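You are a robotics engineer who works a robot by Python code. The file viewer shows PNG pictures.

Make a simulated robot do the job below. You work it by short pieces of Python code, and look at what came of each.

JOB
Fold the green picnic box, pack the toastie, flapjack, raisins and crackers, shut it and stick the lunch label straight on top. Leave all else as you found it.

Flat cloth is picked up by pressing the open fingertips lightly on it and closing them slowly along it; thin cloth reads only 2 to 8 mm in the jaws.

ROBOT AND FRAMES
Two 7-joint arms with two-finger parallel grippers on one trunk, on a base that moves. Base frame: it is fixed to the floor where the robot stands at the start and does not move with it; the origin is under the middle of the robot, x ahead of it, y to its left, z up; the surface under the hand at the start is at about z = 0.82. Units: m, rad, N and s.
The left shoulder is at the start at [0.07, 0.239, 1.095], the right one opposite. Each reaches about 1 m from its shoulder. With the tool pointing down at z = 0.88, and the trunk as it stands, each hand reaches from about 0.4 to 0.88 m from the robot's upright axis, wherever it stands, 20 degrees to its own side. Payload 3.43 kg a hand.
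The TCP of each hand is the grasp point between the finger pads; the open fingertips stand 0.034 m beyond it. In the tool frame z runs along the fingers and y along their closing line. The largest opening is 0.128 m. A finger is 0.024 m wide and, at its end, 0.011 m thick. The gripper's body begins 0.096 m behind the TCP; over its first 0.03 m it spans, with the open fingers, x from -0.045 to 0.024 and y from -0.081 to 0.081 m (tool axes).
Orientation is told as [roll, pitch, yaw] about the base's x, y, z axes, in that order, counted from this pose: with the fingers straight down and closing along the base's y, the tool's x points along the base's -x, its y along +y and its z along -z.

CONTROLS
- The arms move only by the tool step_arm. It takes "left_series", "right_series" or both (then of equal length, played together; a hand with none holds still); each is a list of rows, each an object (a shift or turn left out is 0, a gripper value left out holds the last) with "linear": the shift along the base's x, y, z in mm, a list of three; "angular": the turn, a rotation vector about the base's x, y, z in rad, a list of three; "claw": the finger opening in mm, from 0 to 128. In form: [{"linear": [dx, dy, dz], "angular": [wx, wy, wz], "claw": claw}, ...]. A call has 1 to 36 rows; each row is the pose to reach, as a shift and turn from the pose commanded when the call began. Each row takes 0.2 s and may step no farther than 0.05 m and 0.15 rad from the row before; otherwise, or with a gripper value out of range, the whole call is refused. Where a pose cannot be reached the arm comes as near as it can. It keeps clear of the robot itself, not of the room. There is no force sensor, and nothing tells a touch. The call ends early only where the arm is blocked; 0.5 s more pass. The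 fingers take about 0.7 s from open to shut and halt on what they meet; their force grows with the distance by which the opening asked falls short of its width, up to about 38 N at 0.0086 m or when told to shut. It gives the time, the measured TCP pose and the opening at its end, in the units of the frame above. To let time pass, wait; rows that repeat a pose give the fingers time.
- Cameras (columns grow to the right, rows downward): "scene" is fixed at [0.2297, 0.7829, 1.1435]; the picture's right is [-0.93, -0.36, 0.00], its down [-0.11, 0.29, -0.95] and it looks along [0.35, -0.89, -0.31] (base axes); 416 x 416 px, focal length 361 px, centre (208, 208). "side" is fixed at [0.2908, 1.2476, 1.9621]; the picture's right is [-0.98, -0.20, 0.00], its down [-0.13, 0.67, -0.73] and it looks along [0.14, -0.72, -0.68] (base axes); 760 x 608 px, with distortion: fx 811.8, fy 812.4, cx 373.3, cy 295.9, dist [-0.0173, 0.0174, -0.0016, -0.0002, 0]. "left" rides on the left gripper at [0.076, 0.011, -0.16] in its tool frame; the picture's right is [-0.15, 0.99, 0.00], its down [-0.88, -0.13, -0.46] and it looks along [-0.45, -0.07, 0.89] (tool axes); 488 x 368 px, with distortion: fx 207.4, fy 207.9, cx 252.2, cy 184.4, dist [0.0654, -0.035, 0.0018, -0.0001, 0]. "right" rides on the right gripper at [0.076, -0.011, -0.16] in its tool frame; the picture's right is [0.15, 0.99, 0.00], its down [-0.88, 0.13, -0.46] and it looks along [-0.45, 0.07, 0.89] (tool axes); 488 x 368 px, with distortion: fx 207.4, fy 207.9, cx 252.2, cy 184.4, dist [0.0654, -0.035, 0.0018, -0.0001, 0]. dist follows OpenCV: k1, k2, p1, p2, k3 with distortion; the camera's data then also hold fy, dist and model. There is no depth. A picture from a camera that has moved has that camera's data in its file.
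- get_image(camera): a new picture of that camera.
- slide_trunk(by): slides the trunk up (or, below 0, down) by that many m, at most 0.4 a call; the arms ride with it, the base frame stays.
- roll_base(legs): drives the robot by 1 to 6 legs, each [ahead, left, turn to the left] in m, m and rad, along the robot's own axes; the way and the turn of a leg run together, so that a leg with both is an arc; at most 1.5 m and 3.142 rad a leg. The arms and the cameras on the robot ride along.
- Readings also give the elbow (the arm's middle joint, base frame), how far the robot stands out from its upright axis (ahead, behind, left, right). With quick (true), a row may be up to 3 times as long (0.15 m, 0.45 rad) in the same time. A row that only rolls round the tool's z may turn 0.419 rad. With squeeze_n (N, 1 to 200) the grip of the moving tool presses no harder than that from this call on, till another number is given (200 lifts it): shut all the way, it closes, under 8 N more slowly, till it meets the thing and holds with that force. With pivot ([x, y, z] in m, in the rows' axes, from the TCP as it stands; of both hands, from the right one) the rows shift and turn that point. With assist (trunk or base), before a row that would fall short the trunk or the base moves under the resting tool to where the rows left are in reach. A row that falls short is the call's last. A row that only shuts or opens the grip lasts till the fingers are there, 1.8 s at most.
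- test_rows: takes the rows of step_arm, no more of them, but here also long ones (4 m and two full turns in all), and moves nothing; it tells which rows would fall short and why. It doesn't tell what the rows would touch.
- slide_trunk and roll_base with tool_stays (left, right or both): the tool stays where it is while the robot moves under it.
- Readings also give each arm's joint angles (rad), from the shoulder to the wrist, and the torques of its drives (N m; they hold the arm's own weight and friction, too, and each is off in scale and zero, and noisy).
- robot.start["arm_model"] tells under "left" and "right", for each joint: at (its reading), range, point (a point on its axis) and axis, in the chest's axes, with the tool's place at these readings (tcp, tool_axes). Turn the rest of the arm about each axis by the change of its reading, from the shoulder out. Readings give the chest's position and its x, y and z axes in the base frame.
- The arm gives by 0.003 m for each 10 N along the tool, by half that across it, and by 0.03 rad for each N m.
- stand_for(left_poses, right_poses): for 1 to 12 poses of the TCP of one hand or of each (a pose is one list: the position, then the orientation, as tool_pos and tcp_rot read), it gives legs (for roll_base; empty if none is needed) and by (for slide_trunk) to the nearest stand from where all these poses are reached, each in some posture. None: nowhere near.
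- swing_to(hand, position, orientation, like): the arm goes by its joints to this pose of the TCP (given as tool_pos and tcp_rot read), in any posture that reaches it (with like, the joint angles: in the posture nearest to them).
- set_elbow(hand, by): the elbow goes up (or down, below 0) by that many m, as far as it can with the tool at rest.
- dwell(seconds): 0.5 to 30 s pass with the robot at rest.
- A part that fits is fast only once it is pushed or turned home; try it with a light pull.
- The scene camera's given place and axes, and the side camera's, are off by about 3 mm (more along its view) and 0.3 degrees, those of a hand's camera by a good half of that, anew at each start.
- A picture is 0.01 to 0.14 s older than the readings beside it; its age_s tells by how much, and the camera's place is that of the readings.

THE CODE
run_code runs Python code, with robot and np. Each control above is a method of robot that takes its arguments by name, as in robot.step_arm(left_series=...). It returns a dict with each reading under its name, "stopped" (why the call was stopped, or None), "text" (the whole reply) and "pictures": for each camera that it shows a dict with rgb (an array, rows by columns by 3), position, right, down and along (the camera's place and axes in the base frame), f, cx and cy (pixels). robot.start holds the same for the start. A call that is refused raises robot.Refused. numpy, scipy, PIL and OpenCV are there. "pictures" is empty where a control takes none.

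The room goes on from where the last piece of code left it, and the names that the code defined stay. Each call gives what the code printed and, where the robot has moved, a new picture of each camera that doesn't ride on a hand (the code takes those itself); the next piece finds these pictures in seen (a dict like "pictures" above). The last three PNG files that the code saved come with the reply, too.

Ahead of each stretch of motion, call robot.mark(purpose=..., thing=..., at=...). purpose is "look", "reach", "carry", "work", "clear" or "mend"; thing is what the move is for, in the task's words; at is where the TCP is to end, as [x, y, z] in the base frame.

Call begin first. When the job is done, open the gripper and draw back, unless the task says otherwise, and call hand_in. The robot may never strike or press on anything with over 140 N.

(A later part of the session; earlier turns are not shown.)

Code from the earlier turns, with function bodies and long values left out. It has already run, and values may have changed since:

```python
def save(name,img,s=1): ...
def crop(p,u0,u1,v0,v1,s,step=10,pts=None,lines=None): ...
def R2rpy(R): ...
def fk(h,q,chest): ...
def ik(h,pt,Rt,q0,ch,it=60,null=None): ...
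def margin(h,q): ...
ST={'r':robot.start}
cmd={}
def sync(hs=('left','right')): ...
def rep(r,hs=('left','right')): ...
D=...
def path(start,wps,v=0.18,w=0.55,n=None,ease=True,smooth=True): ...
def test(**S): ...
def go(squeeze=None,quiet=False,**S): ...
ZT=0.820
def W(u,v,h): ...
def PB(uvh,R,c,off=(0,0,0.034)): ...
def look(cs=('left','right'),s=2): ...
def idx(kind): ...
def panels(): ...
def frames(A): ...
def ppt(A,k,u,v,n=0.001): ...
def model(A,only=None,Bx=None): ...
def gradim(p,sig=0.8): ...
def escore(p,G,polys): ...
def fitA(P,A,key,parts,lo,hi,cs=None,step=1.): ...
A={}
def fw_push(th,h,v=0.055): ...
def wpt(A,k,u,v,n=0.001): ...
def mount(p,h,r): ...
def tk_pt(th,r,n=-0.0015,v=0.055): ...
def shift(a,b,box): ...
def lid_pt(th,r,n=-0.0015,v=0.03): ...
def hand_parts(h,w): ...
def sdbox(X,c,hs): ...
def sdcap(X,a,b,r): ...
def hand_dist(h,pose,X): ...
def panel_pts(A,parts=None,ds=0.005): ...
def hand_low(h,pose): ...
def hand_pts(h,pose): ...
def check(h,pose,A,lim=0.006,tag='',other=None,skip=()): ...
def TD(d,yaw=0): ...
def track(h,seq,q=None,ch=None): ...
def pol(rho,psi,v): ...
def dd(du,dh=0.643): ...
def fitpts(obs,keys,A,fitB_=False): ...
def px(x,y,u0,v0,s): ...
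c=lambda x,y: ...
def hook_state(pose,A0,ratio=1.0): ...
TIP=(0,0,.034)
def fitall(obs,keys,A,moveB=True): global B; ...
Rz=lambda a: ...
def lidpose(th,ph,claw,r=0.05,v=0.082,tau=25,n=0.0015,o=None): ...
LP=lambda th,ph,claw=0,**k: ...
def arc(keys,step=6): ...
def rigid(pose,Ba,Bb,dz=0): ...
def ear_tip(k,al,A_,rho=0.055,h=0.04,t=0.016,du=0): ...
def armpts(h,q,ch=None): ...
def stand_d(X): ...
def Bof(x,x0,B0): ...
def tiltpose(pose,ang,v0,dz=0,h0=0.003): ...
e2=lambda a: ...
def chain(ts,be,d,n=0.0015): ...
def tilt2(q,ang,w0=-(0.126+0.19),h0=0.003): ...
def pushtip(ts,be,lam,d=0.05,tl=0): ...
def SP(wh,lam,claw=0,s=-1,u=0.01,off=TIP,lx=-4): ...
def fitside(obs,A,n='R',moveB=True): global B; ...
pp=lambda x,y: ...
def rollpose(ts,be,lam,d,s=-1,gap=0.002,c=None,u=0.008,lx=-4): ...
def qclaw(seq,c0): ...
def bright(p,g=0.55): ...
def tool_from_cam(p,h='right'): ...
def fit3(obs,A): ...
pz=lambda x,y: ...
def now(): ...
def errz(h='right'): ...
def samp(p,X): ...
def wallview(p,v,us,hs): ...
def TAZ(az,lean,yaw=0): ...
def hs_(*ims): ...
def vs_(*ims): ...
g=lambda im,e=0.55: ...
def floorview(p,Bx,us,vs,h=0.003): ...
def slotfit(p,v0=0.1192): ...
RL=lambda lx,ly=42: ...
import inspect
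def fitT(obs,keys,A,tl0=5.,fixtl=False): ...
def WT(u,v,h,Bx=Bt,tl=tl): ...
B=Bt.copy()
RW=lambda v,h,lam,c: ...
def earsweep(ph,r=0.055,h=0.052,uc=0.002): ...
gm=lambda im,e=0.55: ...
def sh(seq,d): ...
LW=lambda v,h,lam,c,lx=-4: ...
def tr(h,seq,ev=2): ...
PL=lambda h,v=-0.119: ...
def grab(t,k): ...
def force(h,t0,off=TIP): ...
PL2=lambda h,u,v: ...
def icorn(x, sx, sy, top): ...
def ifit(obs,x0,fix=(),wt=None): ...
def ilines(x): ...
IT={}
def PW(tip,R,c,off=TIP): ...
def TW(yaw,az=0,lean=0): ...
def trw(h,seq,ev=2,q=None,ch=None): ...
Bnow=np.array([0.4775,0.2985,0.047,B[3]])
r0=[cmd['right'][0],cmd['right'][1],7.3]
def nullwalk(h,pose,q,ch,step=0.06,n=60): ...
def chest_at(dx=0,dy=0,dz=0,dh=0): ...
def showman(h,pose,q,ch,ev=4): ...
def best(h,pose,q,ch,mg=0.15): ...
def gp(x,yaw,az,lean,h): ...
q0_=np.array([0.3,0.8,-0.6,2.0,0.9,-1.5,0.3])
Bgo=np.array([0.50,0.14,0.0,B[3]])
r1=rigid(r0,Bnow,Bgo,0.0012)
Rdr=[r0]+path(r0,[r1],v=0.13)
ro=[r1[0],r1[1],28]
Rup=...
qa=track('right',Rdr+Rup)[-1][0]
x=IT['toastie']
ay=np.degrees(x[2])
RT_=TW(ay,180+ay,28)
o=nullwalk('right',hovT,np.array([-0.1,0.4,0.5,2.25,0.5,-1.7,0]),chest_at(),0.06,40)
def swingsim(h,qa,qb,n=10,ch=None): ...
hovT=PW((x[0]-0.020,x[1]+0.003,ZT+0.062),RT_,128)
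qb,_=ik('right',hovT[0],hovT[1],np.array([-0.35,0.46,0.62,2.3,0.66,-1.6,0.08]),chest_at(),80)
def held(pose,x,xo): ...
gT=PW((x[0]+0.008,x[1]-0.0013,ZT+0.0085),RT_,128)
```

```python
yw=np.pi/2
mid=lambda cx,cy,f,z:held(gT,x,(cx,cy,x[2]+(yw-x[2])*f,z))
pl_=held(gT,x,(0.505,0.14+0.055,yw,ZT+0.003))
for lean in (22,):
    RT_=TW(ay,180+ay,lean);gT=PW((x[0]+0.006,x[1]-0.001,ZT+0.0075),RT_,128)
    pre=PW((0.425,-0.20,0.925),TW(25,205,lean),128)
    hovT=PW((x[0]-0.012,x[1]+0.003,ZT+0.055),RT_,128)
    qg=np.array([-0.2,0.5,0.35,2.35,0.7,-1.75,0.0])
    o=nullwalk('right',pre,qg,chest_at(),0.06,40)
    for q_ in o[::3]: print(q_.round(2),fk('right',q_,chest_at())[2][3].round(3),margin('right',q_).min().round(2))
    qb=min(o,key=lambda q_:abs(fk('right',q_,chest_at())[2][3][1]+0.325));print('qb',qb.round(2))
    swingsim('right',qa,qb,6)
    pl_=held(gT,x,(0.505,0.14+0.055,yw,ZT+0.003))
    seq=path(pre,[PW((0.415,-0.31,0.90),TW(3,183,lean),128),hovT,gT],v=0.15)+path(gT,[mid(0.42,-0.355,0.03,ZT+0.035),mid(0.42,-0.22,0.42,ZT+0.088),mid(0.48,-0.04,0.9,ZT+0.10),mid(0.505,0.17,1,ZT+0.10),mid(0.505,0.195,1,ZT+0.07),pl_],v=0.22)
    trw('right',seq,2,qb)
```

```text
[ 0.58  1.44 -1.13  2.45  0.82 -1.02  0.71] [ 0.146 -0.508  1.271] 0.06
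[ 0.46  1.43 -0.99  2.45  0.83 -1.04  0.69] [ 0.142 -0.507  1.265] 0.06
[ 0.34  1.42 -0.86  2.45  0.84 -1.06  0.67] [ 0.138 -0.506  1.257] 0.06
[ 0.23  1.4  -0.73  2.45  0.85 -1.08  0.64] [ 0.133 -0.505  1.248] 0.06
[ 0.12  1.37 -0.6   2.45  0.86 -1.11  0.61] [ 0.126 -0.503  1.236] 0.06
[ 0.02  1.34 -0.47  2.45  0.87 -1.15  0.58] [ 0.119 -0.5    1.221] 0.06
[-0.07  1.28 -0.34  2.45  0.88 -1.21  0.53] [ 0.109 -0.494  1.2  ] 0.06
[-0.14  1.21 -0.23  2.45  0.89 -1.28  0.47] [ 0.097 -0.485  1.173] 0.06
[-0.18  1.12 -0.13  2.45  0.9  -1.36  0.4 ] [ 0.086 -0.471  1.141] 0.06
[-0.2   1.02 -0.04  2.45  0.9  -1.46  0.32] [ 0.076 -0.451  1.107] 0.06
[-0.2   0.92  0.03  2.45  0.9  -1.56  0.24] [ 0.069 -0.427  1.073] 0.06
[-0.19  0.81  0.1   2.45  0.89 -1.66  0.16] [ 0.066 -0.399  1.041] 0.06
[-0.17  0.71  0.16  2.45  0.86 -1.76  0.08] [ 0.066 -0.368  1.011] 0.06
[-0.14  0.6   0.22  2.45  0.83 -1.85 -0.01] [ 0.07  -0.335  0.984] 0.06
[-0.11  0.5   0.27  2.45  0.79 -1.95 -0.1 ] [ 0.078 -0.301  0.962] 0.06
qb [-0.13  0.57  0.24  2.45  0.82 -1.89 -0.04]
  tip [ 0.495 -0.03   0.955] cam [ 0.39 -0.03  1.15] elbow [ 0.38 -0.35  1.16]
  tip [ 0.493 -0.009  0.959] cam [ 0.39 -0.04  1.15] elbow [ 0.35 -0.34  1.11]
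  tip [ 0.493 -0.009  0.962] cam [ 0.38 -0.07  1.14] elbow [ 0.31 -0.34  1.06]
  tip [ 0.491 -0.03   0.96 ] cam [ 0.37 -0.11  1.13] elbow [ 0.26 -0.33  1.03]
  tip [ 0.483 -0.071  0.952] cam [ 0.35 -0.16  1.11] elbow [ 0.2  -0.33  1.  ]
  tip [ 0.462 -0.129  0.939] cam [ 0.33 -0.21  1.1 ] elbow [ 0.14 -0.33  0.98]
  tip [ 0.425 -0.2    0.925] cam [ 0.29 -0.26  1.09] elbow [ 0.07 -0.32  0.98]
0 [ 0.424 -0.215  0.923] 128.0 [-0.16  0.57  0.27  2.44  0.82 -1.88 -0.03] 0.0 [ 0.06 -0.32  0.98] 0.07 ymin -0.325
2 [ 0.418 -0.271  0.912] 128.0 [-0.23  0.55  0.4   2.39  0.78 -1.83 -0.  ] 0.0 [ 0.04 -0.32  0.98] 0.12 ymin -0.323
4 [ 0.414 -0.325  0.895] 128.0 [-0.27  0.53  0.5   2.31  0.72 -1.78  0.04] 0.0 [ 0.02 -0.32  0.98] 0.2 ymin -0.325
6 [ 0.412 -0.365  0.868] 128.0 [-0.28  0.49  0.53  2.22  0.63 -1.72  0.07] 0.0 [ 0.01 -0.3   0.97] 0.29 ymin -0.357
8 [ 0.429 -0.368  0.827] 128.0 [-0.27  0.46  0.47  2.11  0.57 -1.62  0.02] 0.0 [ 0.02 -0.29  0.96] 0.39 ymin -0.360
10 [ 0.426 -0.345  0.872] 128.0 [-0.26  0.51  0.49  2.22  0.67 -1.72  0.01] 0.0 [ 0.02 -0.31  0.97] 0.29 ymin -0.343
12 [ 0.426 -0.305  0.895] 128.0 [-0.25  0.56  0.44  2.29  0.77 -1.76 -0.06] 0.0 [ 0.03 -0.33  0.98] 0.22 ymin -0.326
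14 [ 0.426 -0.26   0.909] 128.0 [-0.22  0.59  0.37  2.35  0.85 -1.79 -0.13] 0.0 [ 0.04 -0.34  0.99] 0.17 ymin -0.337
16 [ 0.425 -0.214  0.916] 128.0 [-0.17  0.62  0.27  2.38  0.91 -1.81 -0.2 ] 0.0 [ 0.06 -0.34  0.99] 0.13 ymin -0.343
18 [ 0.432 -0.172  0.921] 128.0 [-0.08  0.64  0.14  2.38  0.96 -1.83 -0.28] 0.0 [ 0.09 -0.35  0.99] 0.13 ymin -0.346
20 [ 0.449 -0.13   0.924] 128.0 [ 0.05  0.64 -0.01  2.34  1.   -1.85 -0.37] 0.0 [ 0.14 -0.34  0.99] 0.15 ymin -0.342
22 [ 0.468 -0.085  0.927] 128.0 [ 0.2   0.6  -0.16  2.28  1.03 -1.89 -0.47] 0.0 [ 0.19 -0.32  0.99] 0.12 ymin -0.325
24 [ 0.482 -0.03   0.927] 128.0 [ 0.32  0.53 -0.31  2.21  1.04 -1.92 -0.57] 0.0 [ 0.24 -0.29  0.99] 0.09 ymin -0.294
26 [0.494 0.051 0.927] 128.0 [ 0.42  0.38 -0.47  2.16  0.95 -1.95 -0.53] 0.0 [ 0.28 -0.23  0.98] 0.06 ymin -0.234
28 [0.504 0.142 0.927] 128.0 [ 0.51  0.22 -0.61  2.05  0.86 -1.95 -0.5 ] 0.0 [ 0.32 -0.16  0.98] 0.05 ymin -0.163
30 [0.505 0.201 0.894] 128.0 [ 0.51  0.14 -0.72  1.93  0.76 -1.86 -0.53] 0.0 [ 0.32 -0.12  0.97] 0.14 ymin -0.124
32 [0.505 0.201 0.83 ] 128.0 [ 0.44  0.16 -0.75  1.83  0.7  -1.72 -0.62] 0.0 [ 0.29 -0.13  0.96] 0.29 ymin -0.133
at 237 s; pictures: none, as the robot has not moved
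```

```python
ch1=chest_at(0,0,0.10);lean=24
qa=track('right',Rdr)[-1][0]
RT_=TW(ay,180+ay,lean);gT=PW((x[0]+0.006,x[1]-0.001,ZT+0.0078),RT_,128)
pre=PW((0.425,-0.21,0.925),TW(8,188,lean),28)
hovT=PW((x[0]-0.014,x[1]+0.003,ZT+0.055),RT_,128)
o=nullwalk('right',pre,np.array([-0.2,0.5,0.35,2.2,0.7,-1.55,0.0]),ch1,0.05,30)
qb=min(o,key=lambda q_:abs(fk('right',q_,ch1)[2][3][1]+0.30));print('qb',qb.round(2))
swingsim('right',qa,qb,8,ch1)
pl_=held(gT,x,(0.505,0.14+0.055,yw,ZT+0.003))
seq=path(pre,[PW((0.412,-0.32,0.90),TW(-5,175,lean),128),hovT,gT],v=0.15)+path(gT,[mid(0.42,-0.355,0.03,ZT+0.035),mid(0.42,-0.22,0.35,ZT+0.088),mid(0.48,-0.04,0.8,ZT+0.10),mid(0.505,0.17,1,ZT+0.10),mid(0.505,0.195,1,ZT+0.07),pl_],v=0.22)
trw('right',seq,3,qb,ch1)
Lpk=path(cmd['left'],[PB((-0.035,-0.02,0.112),TAZ(112,44,-42),0),PB((-0.012,0.12,0.115),TAZ(95,25,-62),0),PW((0.48,0.53,0.91),TW(-85,90,12),0)],v=0.2,w=0.65)
trw('left',Lpk,3);test(left=Lpk,right=[cmd['right']]*2+Rdr+[ro])
```

```text
qb [-0.32  0.5   0.12  2.32  0.51 -1.54  0.13]
  tip [0.505 0.019 0.929] cam [0.42 0.02 1.14] elbow [ 0.38 -0.3   1.2 ]
  tip [0.499 0.045 0.932] cam [0.41 0.01 1.13] elbow [ 0.35 -0.29  1.16]
  tip [0.496 0.055 0.936] cam [ 0.4  -0.    1.13] elbow [ 0.31 -0.29  1.13]
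  tip [0.497 0.047 0.939] cam [ 0.39 -0.03  1.12] elbow [ 0.26 -0.29  1.1 ]
  tip [0.497 0.023 0.939] cam [ 0.38 -0.06  1.11] elbow [ 0.22 -0.29  1.08]
  tip [ 0.493 -0.017  0.936] cam [ 0.36 -0.09  1.1 ] elbow [ 0.17 -0.29  1.07]
  tip [ 0.481 -0.071  0.93 ] cam [ 0.34 -0.13  1.09] elbow [ 0.11 -0.29  1.06]
  tip [ 0.459 -0.136  0.925] cam [ 0.31 -0.18  1.08] elbow [ 0.06 -0.29  1.06]
  tip [ 0.425 -0.21   0.925] cam [ 0.27 -0.23  1.08] elbow [ 0.   -0.3   1.07]
0 [ 0.423 -0.224  0.924] 40.0 [-0.34  0.51  0.15  2.31  0.52 -1.53  0.13] 0.0 [-0.   -0.3   1.07] 0.2 ymin -0.300
3 [ 0.413 -0.303  0.906] 111.7 [-0.41  0.52  0.3   2.2   0.56 -1.44  0.13] 0.0 [-0.03 -0.31  1.08] 0.31 ymin -0.308
6 [ 0.411 -0.365  0.866] 128.0 [-0.42  0.51  0.37  2.03  0.57 -1.32  0.1 ] 0.0 [-0.03 -0.31  1.09] 0.48 ymin -0.356
9 [ 0.427 -0.361  0.851] 128.0 [-0.37  0.51  0.32  1.97  0.56 -1.28  0.07] 0.0 [-0.02 -0.31  1.08] 0.54 ymin -0.354
12 [ 0.426 -0.292  0.9  ] 128.0 [-0.39  0.6   0.25  2.14  0.68 -1.37 -0.03] 0.0 [-0.02 -0.33  1.1 ] 0.37 ymin -0.335
15 [ 0.426 -0.208  0.917] 128.0 [-0.33  0.65  0.09  2.24  0.73 -1.41 -0.15] 0.0 [ 0.01 -0.35  1.1 ] 0.27 ymin -0.347
18 [ 0.445 -0.138  0.924] 128.0 [-0.16  0.67 -0.11  2.22  0.8  -1.47 -0.31] 0.0 [ 0.07 -0.35  1.1 ] 0.29 ymin -0.351
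21 [ 0.475 -0.064  0.928] 128.0 [ 0.08  0.62 -0.32  2.13  0.87 -1.55 -0.49] 0.0 [ 0.15 -0.33  1.08] 0.38 ymin -0.329
24 [0.495 0.047 0.928] 128.0 [ 0.27  0.45 -0.54  2.04  0.82 -1.64 -0.58] 0.0 [ 0.22 -0.26  1.06] 0.37 ymin -0.259
27 [0.505 0.176 0.928] 128.0 [ 0.42  0.23 -0.73  1.86  0.77 -1.67 -0.64] 0.0 [ 0.29 -0.16  1.06] 0.33 ymin -0.164
30 [0.505 0.201 0.831] 128.0 [ 0.36  0.18 -0.79  1.63  0.68 -1.45 -0.76] 0.0 [ 0.26 -0.14  1.05] 0.56 ymin -0.142
0 [0.441 0.207 0.929] 0.0 [ 0.36  0.88 -1.1   2.45  0.33 -0.88  0.63] 0.0 [0.21 0.7  1.06] 0.06 ymin 0.294
3 [0.444 0.299 0.933] 0.0 [ 0.63  1.12 -1.16  2.38  0.98 -0.82  0.45] 0.0 [0.23 0.76 1.17] 0.13 ymin 0.380
6 [0.457 0.407 0.935] 0.0 [ 0.86  1.23 -1.22  2.23  1.41 -1.03 -0.1 ] 0.0 [0.23 0.79 1.23] 0.29 ymin 0.392
9 [0.472 0.493 0.923] 0.0 [ 0.92  1.27 -1.24  2.09  1.46 -1.19 -0.56] 0.0 [0.22 0.79 1.25] 0.42 ymin 0.392
11 [0.48 0.53 0.91] 0.0 [ 0.93  1.27 -1.26  2.04  1.43 -1.24 -0.76] 0.0 [0.22 0.79 1.25] 0.48 ymin 0.392
TEST 12 rows: every row is in reach
at 237 s; pictures: scene, side
```

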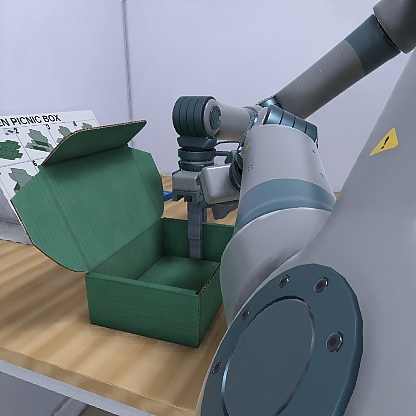

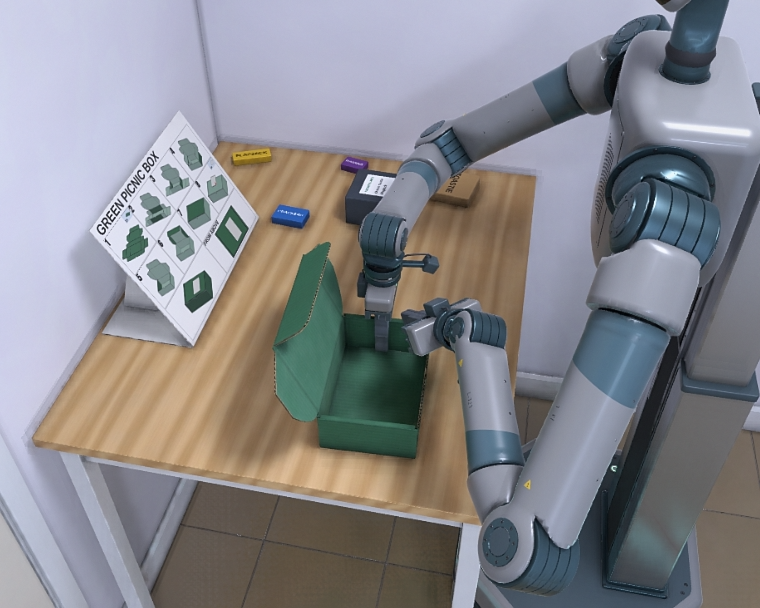

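```python
r0=[cmd['right'][0]+[0,0,0.001],cmd['right'][1],cmd['right'][2]]
r1=rigid(r0,Bnow,Bgo,0.001)
Rdr=[cmd['right']]*3+path(r0,[r1],v=0.13)
ro=[r1[0],r1[1],28]
robot.mark(purpose='carry',thing='picnic box, nearer the food',at=r1[0].tolist())
r=go(left=Lpk,right=Rdr+[ro])
P=look();pl,pr=P['left'],P['right']
B=Bgo.copy();A.update(front=89,back=88,outR=90,rolR=90,innR=90)
save('b.png',crop(P['side'],240,460,170,400,5,step=20,lines=model(A,['front','back','outL','outR','lid','tuck','flL','flR'])),1)
```

```text
left [0.4805, 0.5366, 0.9459] open 0.0 err mm [ 0.5 -0.5  2.6] rot [0.    0.005 0.   ] 
    q [ 0.91  1.28 -1.23  2.05  1.43 -1.25 -0.74] elbow [0.218 0.793 1.246] tau [15.84 14.12  8.37  0.9   0.14 -0.64 -0.03]
right [0.5058, 0.0188, 0.8637] open 28.2 err mm [ 0.3 -0.4 -0.3] rot [0.002 0.002 0.003] 
    q [ 0.87  0.58 -1.31  1.96  0.98 -1.64  1.28] elbow [ 0.379 -0.296  1.099] tau [27.17  5.76  7.79  4.74  0.    0.1   0.24]
  t 240.7 base [0.019, 0.1555, 0.004] chest [0.0241, 0.1534, 1.3319]
at 241 s; pictures: scene, side, a.png, b.png
```

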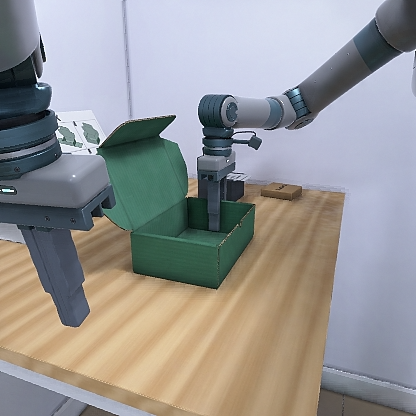

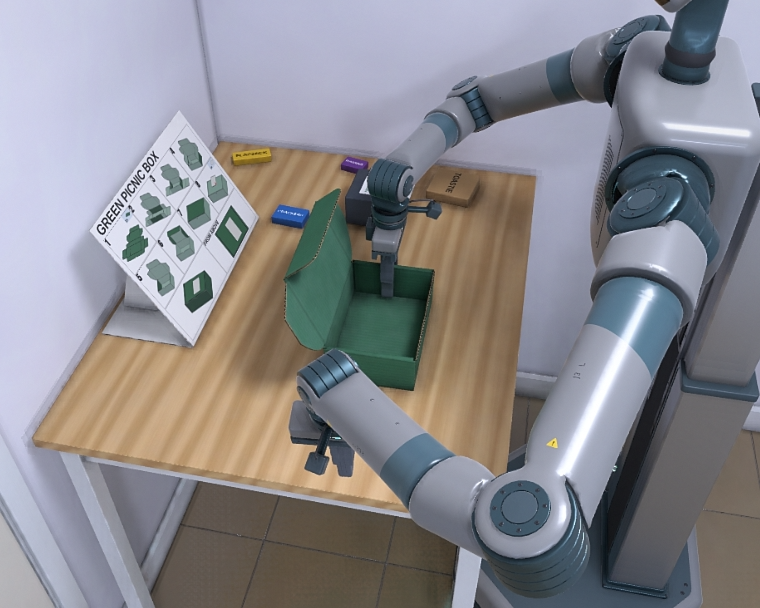

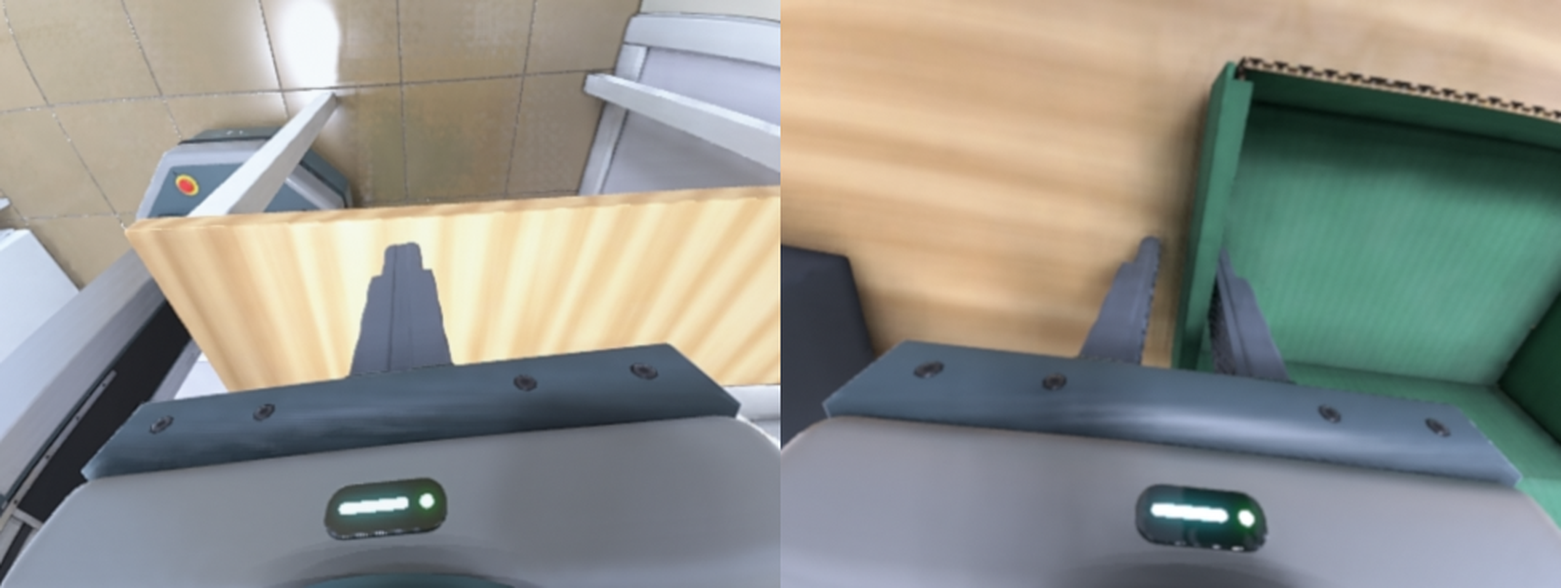

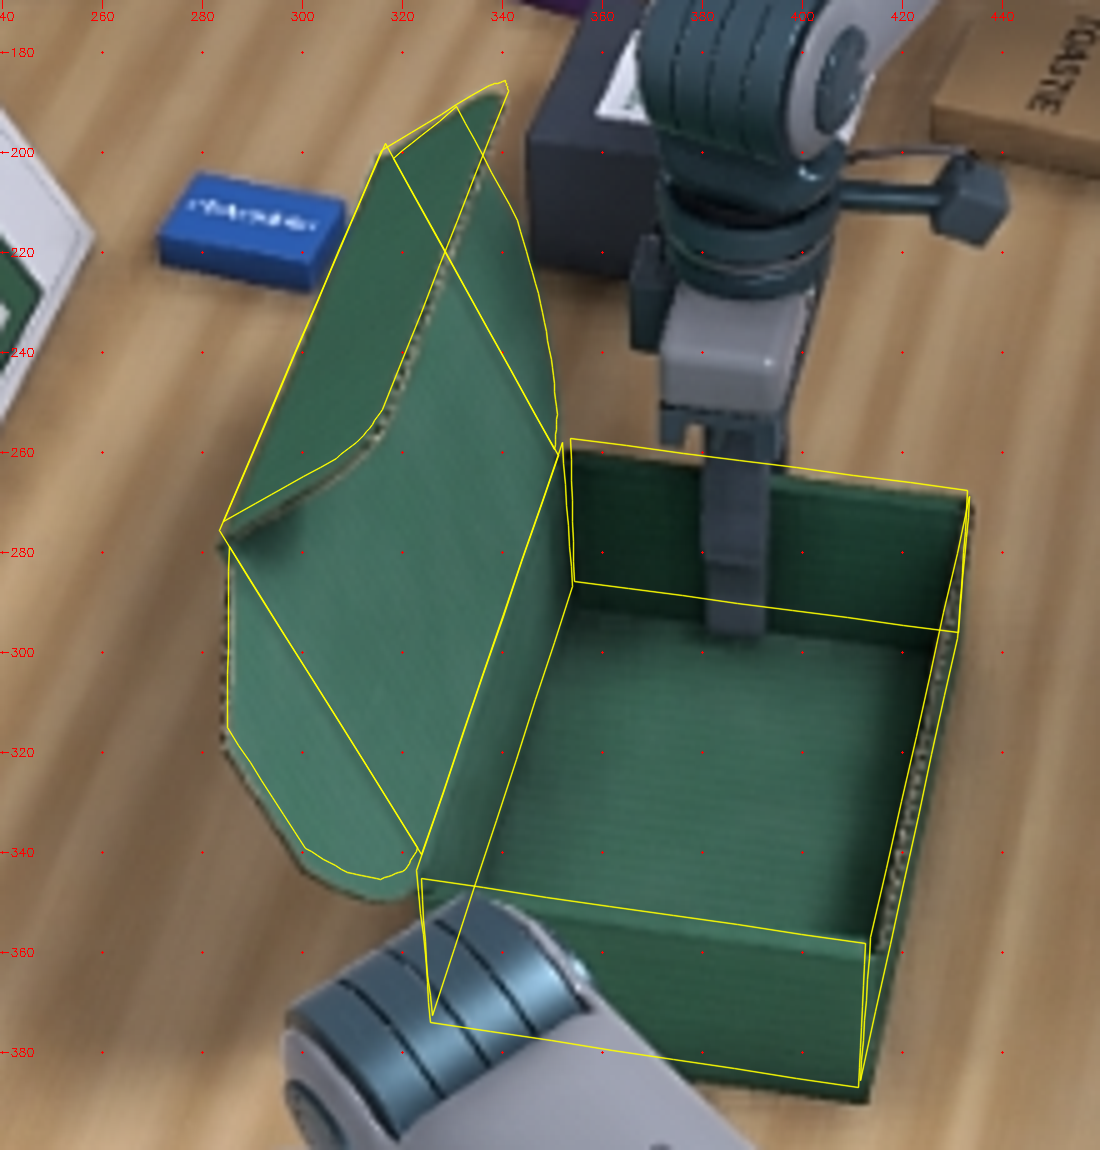

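```python
robot.mark(purpose='clear',thing='picnic box',at=(cmd['right'][0]+[0,0,0.10]).tolist())
r=robot.slide_trunk(by=0.10);ST['r']=r;sync();rep(r)
P=look();pr=P['right']
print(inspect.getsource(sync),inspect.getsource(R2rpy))
B=np.array([0.4995,0.149,0.0,B[3]])
save('b.png',crop(pr,200,488,20,260,4.5,step=20,lines=model(A,['front','back','outL','outR','base'])),1)
save('c.png',crop(P['scene'],80,280,100,310,5,step=20,lines=model(A,['front','back','outL','outR','lid','tuck','flL','flR'])),1)
```

```text
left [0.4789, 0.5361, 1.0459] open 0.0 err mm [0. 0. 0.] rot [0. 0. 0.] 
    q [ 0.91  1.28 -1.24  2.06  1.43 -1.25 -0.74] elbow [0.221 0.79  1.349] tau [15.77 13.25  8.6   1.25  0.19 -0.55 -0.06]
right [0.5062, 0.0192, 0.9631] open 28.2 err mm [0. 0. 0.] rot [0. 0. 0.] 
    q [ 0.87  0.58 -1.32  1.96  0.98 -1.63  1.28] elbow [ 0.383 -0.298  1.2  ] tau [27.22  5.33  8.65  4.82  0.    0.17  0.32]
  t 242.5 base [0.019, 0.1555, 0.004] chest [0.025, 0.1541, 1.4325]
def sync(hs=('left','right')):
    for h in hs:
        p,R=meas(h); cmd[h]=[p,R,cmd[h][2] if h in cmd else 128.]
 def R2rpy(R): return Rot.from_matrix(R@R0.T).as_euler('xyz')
at 243 s; pictures: scene, side, a.png, b.png, c.png
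```

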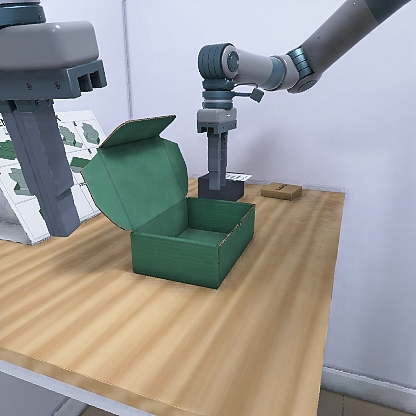

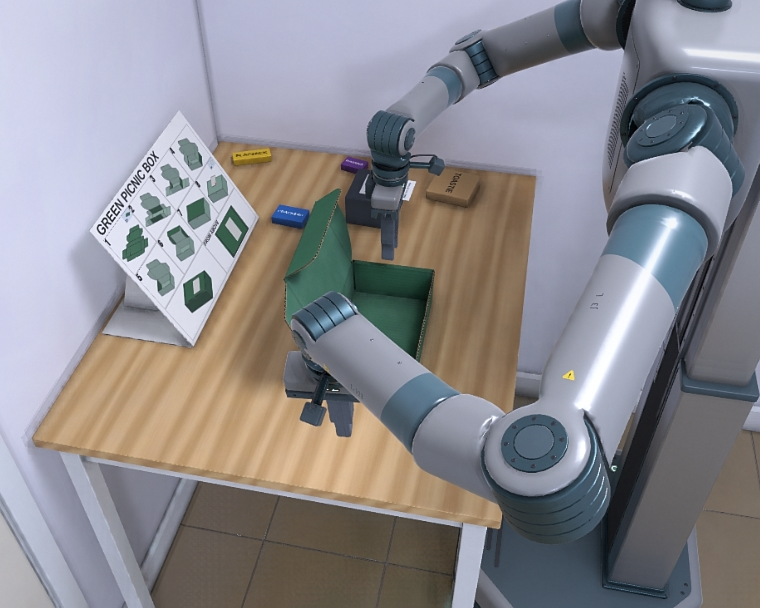

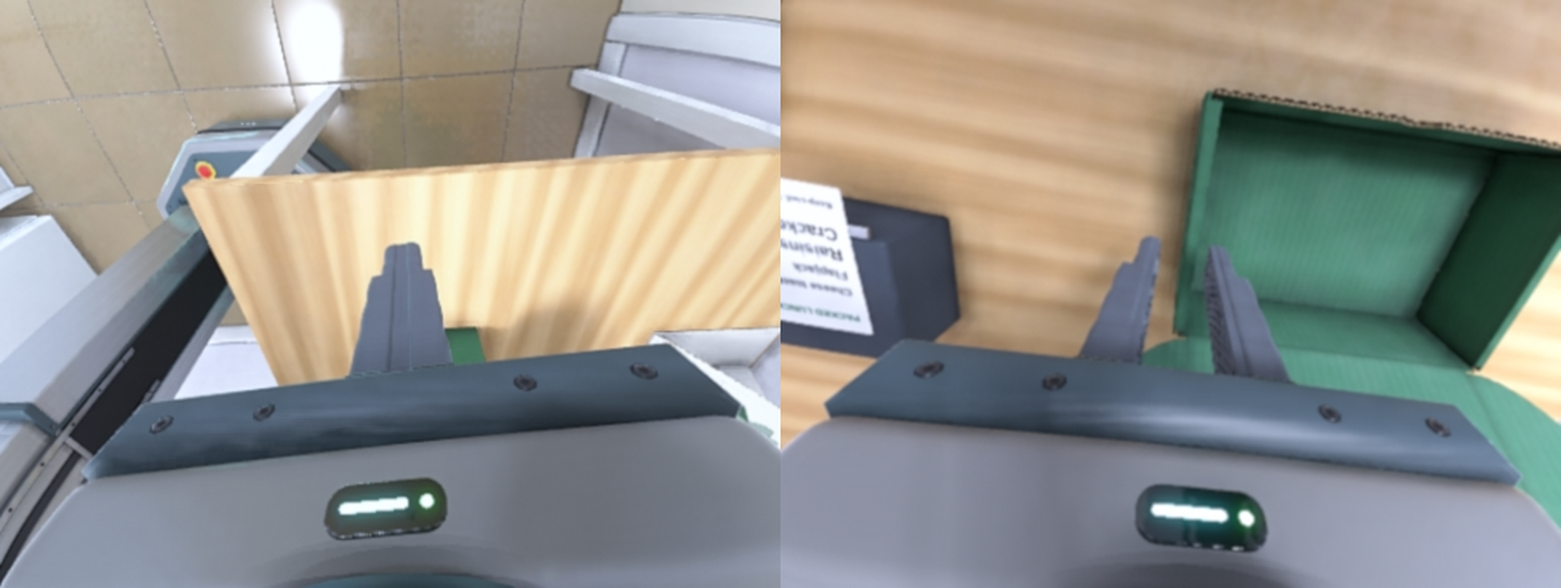

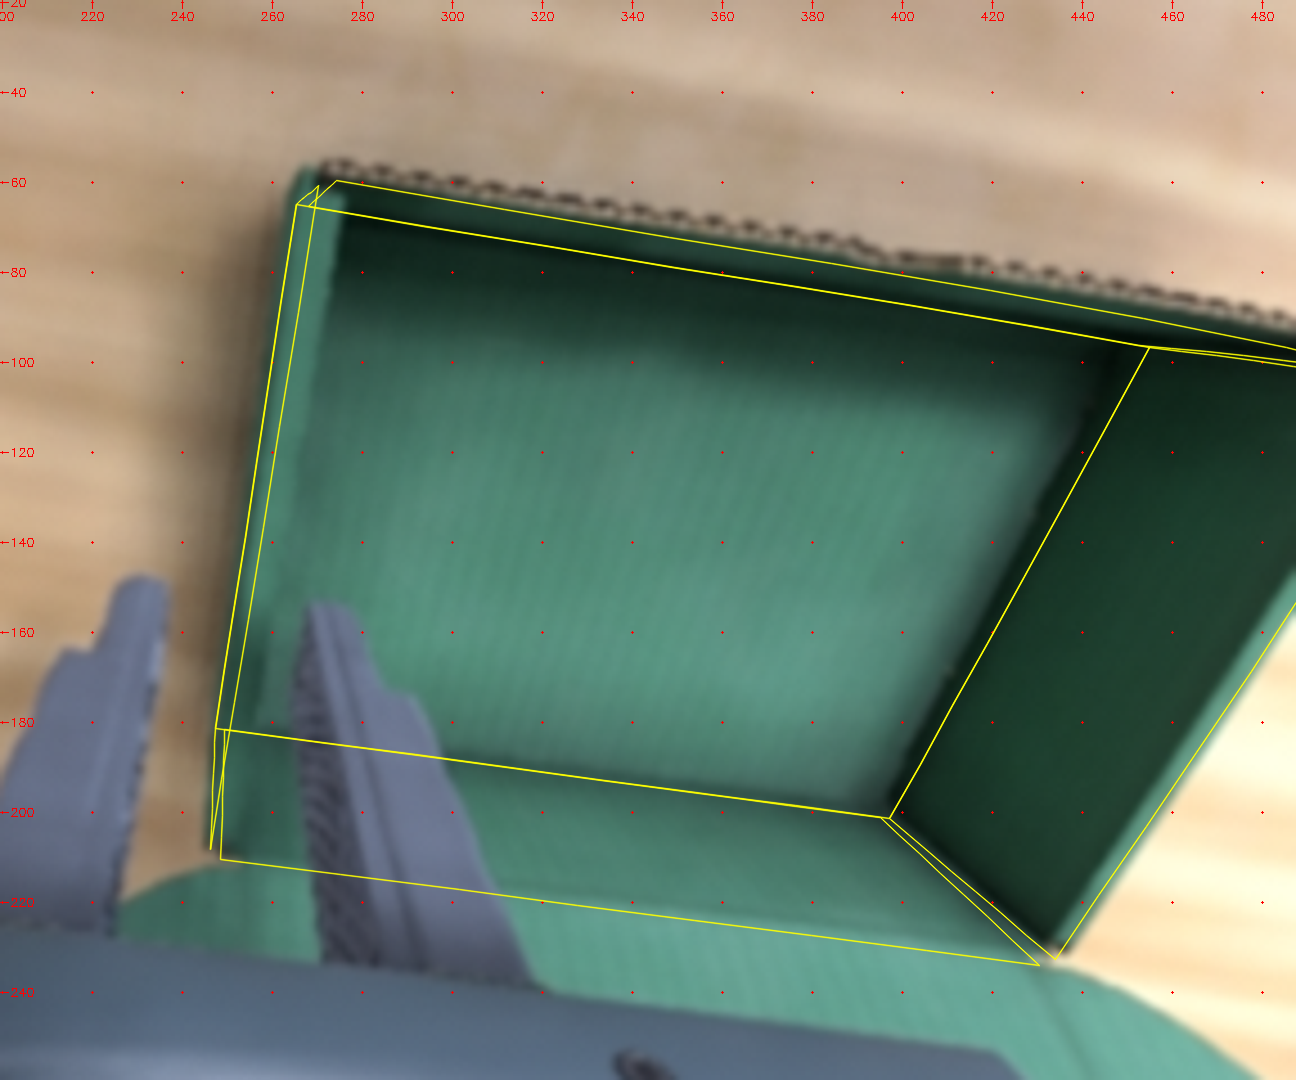

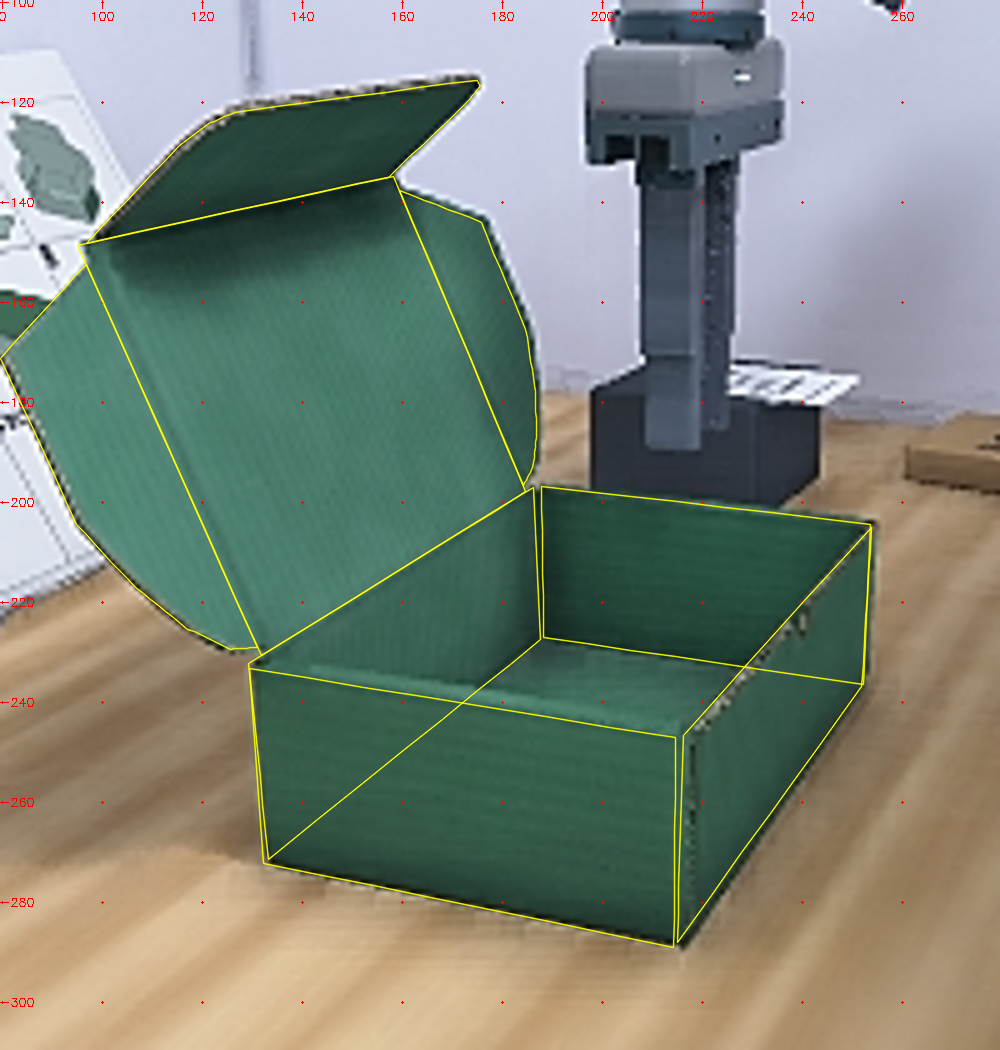

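```python
Cs=P['scene']
obs=[(pr,(271.3,56.5),'front',(-D['fw'],-D['eh'],0.001)),(pr,(433,231),'back',(D['bw'],D['eh'],0.001)),(pr,(246.5,208.5),'outR',(0.083,-D['r1'],0.001)),(pr,(266.5,57.3),'outR',(-0.083,-D['r1'],0.001)),
(Cs,(217,288.5),'outL',(-0.083,D['b'],0.0)),(Cs,(131.5,272),'outL',(0.083,D['b'],0.0)),(Cs,(254.5,204),'front',(-D['fw'],-D['eh'],0.001)),(Cs,(217.5,246.5),'front',(-D['fw'],D['eh'],0.001))]
fitall(obs,['front','back'],A)
BOXPIC=P
def pose6(ps): return ps[0].tolist(),R2rpy(ps[1]).tolist()
robot.mark(purpose='reach',thing='toastie',at=gT[0].tolist())
r=robot.swing_to(hand='right',position=pre[0].tolist(),orientation=R2rpy(pre[1]).tolist(),like=qb.tolist());ST['r']=r;sync(('right',));rep(r,('right',))
el=np.array(r['right_elbow'])
if not r['stopped'] and el[1]>-0.34:
    Rin=path(cmd['right'],[PW((0.412,-0.32,0.90),TW(-5,175,lean),128),hovT],v=0.16)
    print([round(float(e_[1]),3) for _,_,e_ in track('right',Rin)])
    r=go(right=Rin)
P=look();pr=P['right']
save('b.png',crop(pr,100,400,20,260,4.5,step=20,lines=ilines(IT['toastie'])),1)
```

```text
[0.4979, 0.1472, 0.0097, 0.8225] {'front': 88.2, 'back': 90.3} [ 0.4  0.7 -0.9 -0.6 -1.3  0.3  1.3  0.4 -0.1  0.4  1.2  0.2  0.2  0.6  1.3 -0.3]
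right [0.4105, -0.2122, 0.9564] open 28.2 err mm [0. 0. 0.] rot [0. 0. 0.] 
    q [-0.32  0.51  0.12  2.33  0.51 -1.54  0.13] elbow [ 0.001 -0.3    1.071] tau [ 0.75 14.9   5.26 10.17  0.    0.54  0.27]
  t 247.1 base [0.019, 0.1555, 0.004] chest [0.0222, 0.1534, 1.433]
[-0.302, -0.307, -0.309, -0.31, -0.31, -0.31]
left [0.4791, 0.5364, 1.0457] open 0.0 err mm [ 0.2  0.3 -0.2] rot [0.002 0.    0.   ] 
    q [ 0.91  1.27 -1.24  2.05  1.43 -1.25 -0.75] elbow [0.22  0.794 1.349] tau [14.86 12.36  8.09  0.82  0.06 -0.57 -0.1 ]
right [0.3955, -0.3617, 0.905] open 128.3 err mm [-0.2 -0.3 -1.1] rot [ 0.001  0.003 -0.006] 
    q [-0.43  0.52  0.38  2.06  0.58 -1.34  0.11] elbow [-0.036 -0.308  1.087] tau [-2.2  18.15  6.73  9.37 -0.02  0.6   0.33]
  t 248.7 base [0.019, 0.1555, 0.004] chest [0.022, 0.153, 1.4333]
at 249 s; pictures: scene, side, a.png, b.png
```

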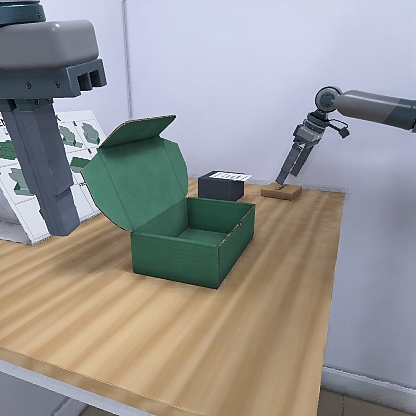

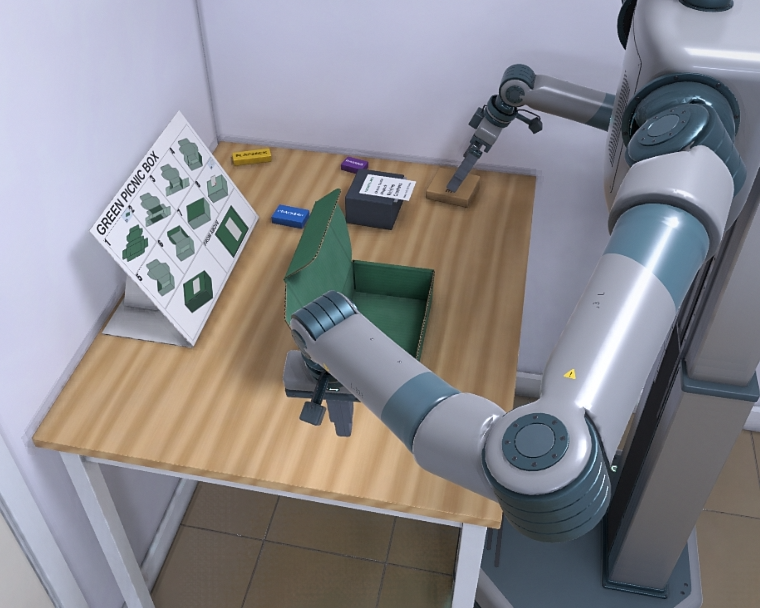

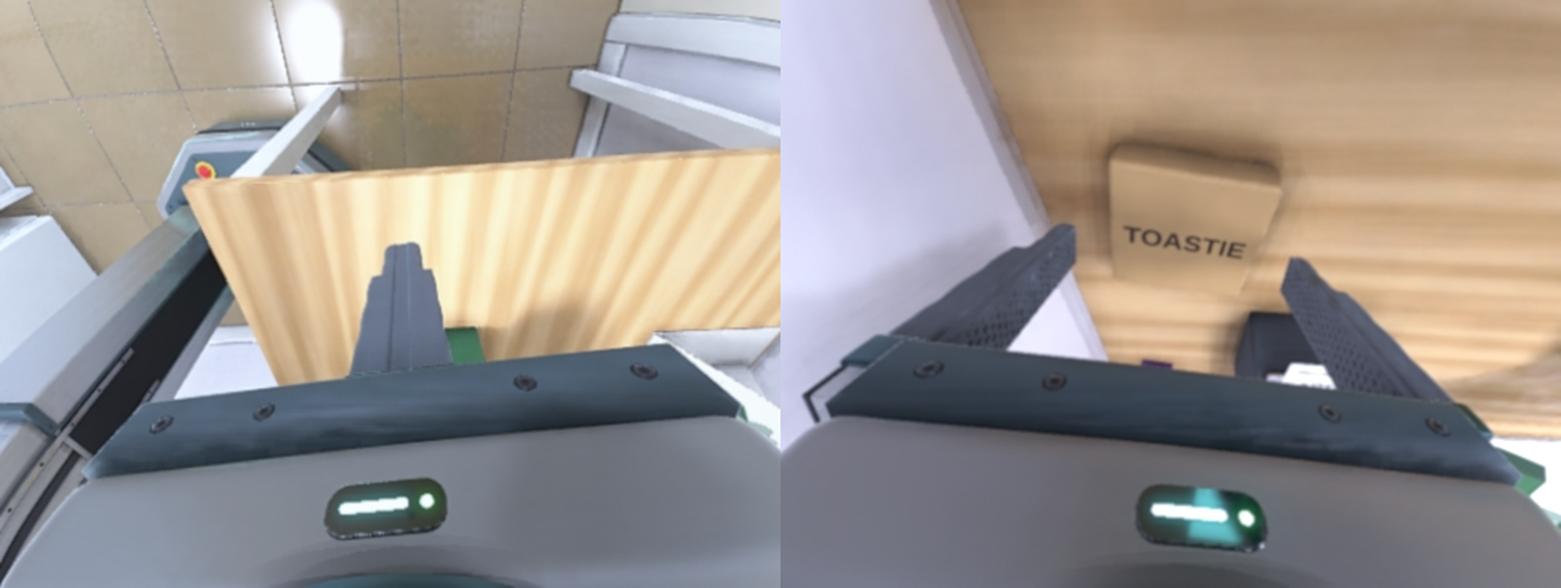

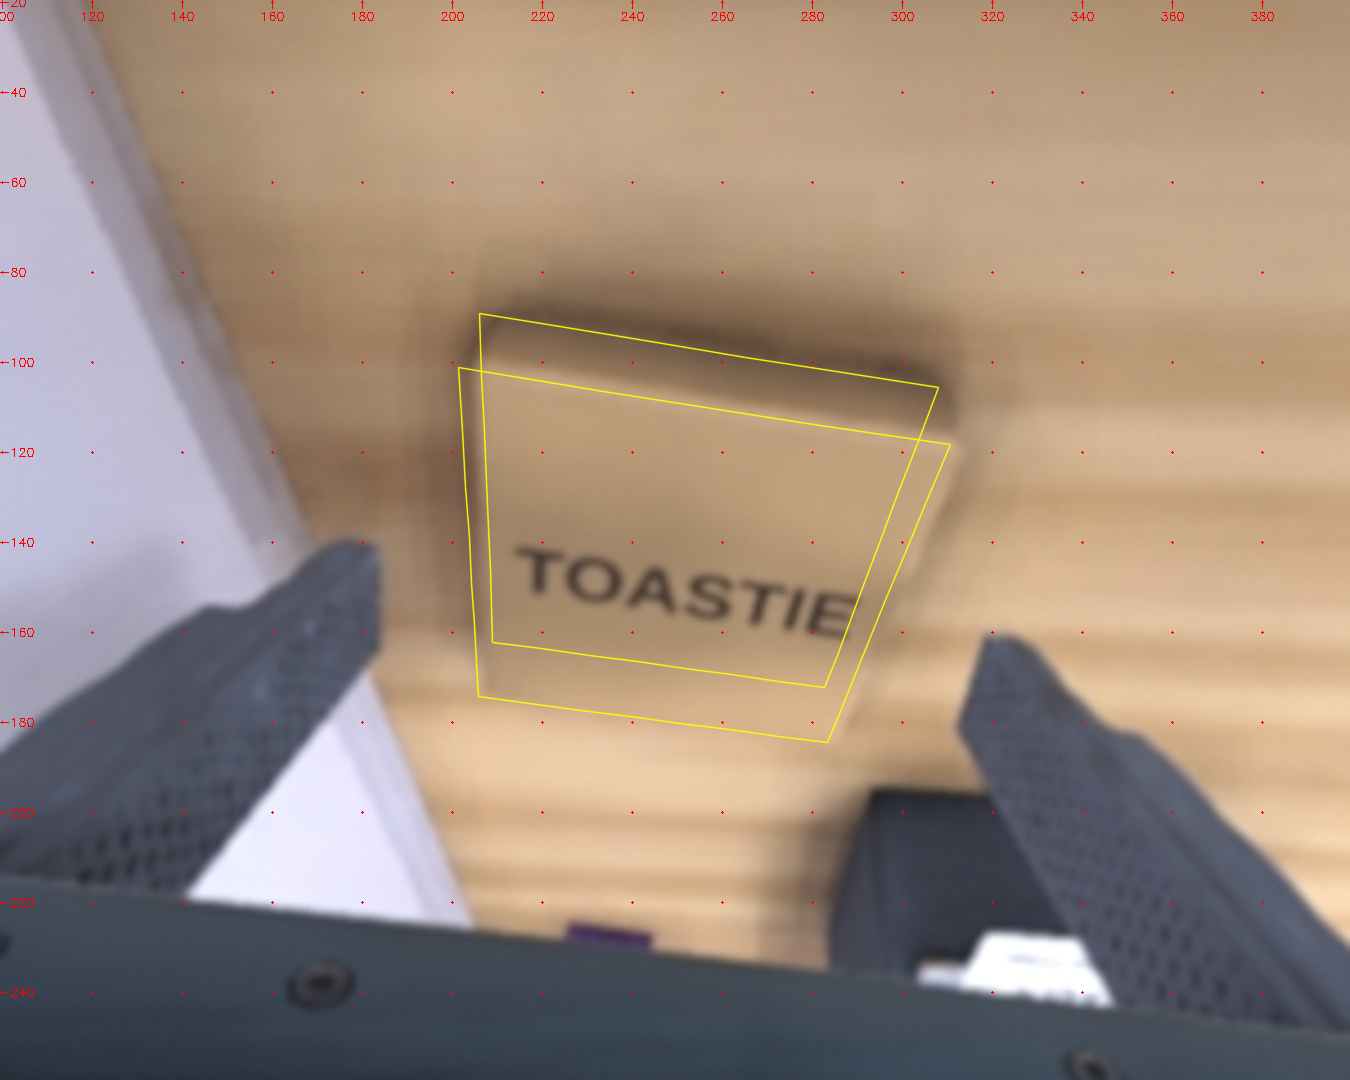

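```python
x=ifit([(pr,(205,99.7),(-1,-1,1)),(pr,(313.3,117.7),(-1,1,1)),(pr,(285,184.3),(1,1,1)),(pr,(207.5,174.3),(1,-1,1)),(pr,(208.5,88.5),(-1,-1,0)),(pr,(310,105.5),(-1,1,0))],IT['toastie']);IT['toastie']=x
ay=np.degrees(x[2]);RT_=TW(ay,180+ay,lean)
gT=PW(np.r_[x[:2],ZT+0.0088]+Rz(x[2])@[0.005,0,0],RT_,122)
Rdn=path(cmd['right'],[gT],v=0.09)
gc=[gT[0],gT[1],0]
robot.mark(purpose='reach',thing='toastie',at=gT[0].tolist())
r=go(right=Rdn+[gc],squeeze=16,quiet=True);print(r['stopped'],r['right_opening'],errz('right').round(1))
yw=np.pi/2+B[2]
mid=lambda cx,cy,f,z:held(gc,x,(cx,cy,x[2]+(yw-x[2])*f,z))
tgt=W(0.001,0.054,0.0035)
Rca=path(gc,[mid(x[0]-0.002,x[1]+0.008,0.02,ZT+0.035),mid(0.418,-0.22,0.35,ZT+0.092),mid(0.475,-0.04,0.8,ZT+0.108),mid(tgt[0],tgt[1]-0.035,1,ZT+0.106),mid(tgt[0],tgt[1],1,ZT+0.088)],v=0.22)
o=track('right',Rca);print('elbow y',min(e_[1] for _,_,e_ in o),'margin',min(margin('right',q_).min() for q_,_,_ in o))
for s in Rca[-7::2]: check('right',[s[0],s[1],104],A,lim=0.015)
if 0.095<r['right_opening']<0.11:
    robot.mark(purpose='carry',thing='toastie',at=mid(tgt[0],tgt[1],1,tgt[2])[0].tolist())
    r=go(right=Rca)
P=look();pr=P['right']
xh=np.r_[tgt[:2],yw,x[3:]]
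save('b.png',crop(pr,60,440,0,260,3.6,step=20,lines=model(A,['front','back','innL','innR'])+[[p_+[0,0,0.088] for p_ in l_] for l_ in ilines(xh)[:1]]),1)
```

```text
[0.4238, -0.3643, -0.1681, 0.1037, 0.1033, 0.0212] yaw -9.6 [-0.4  0.3 -0.2 -0.1 -0.5  0.1  0.2 -0.3  0.3  0.   0.6 -0. ]
None 0.1047 [ 0.9 -0.3 -0.8]
elbow y -0.3566439954944951 margin 0.25426772682257415
 clear
 clear
 clear
 clear
left [0.4792, 0.5366, 1.0458] open 0.0 err mm [ 0.3  0.5 -0.1] rot [ 0.002 -0.002  0.   ] 
    q [ 0.91  1.28 -1.24  2.06  1.42 -1.25 -0.74] elbow [0.22  0.794 1.349] tau [14.71 12.61  8.03  0.72  0.16 -0.56  0.09]
right [0.4983, 0.1953, 0.9469] open 104.7 err mm [-0.1  2.9 -1. ] rot [-0.001  0.002  0.001] 
    q [ 0.42  0.18 -0.77  1.84  0.71 -1.66 -0.62] elbow [ 0.285 -0.143  1.052] tau [20.48 -2.12  4.82  8.74  0.31  0.6   0.23]
  t 255.6 base [0.019, 0.1555, 0.004] chest [0.024, 0.1547, 1.433]
at 256 s; pictures: scene, side, a.png, b.png
```

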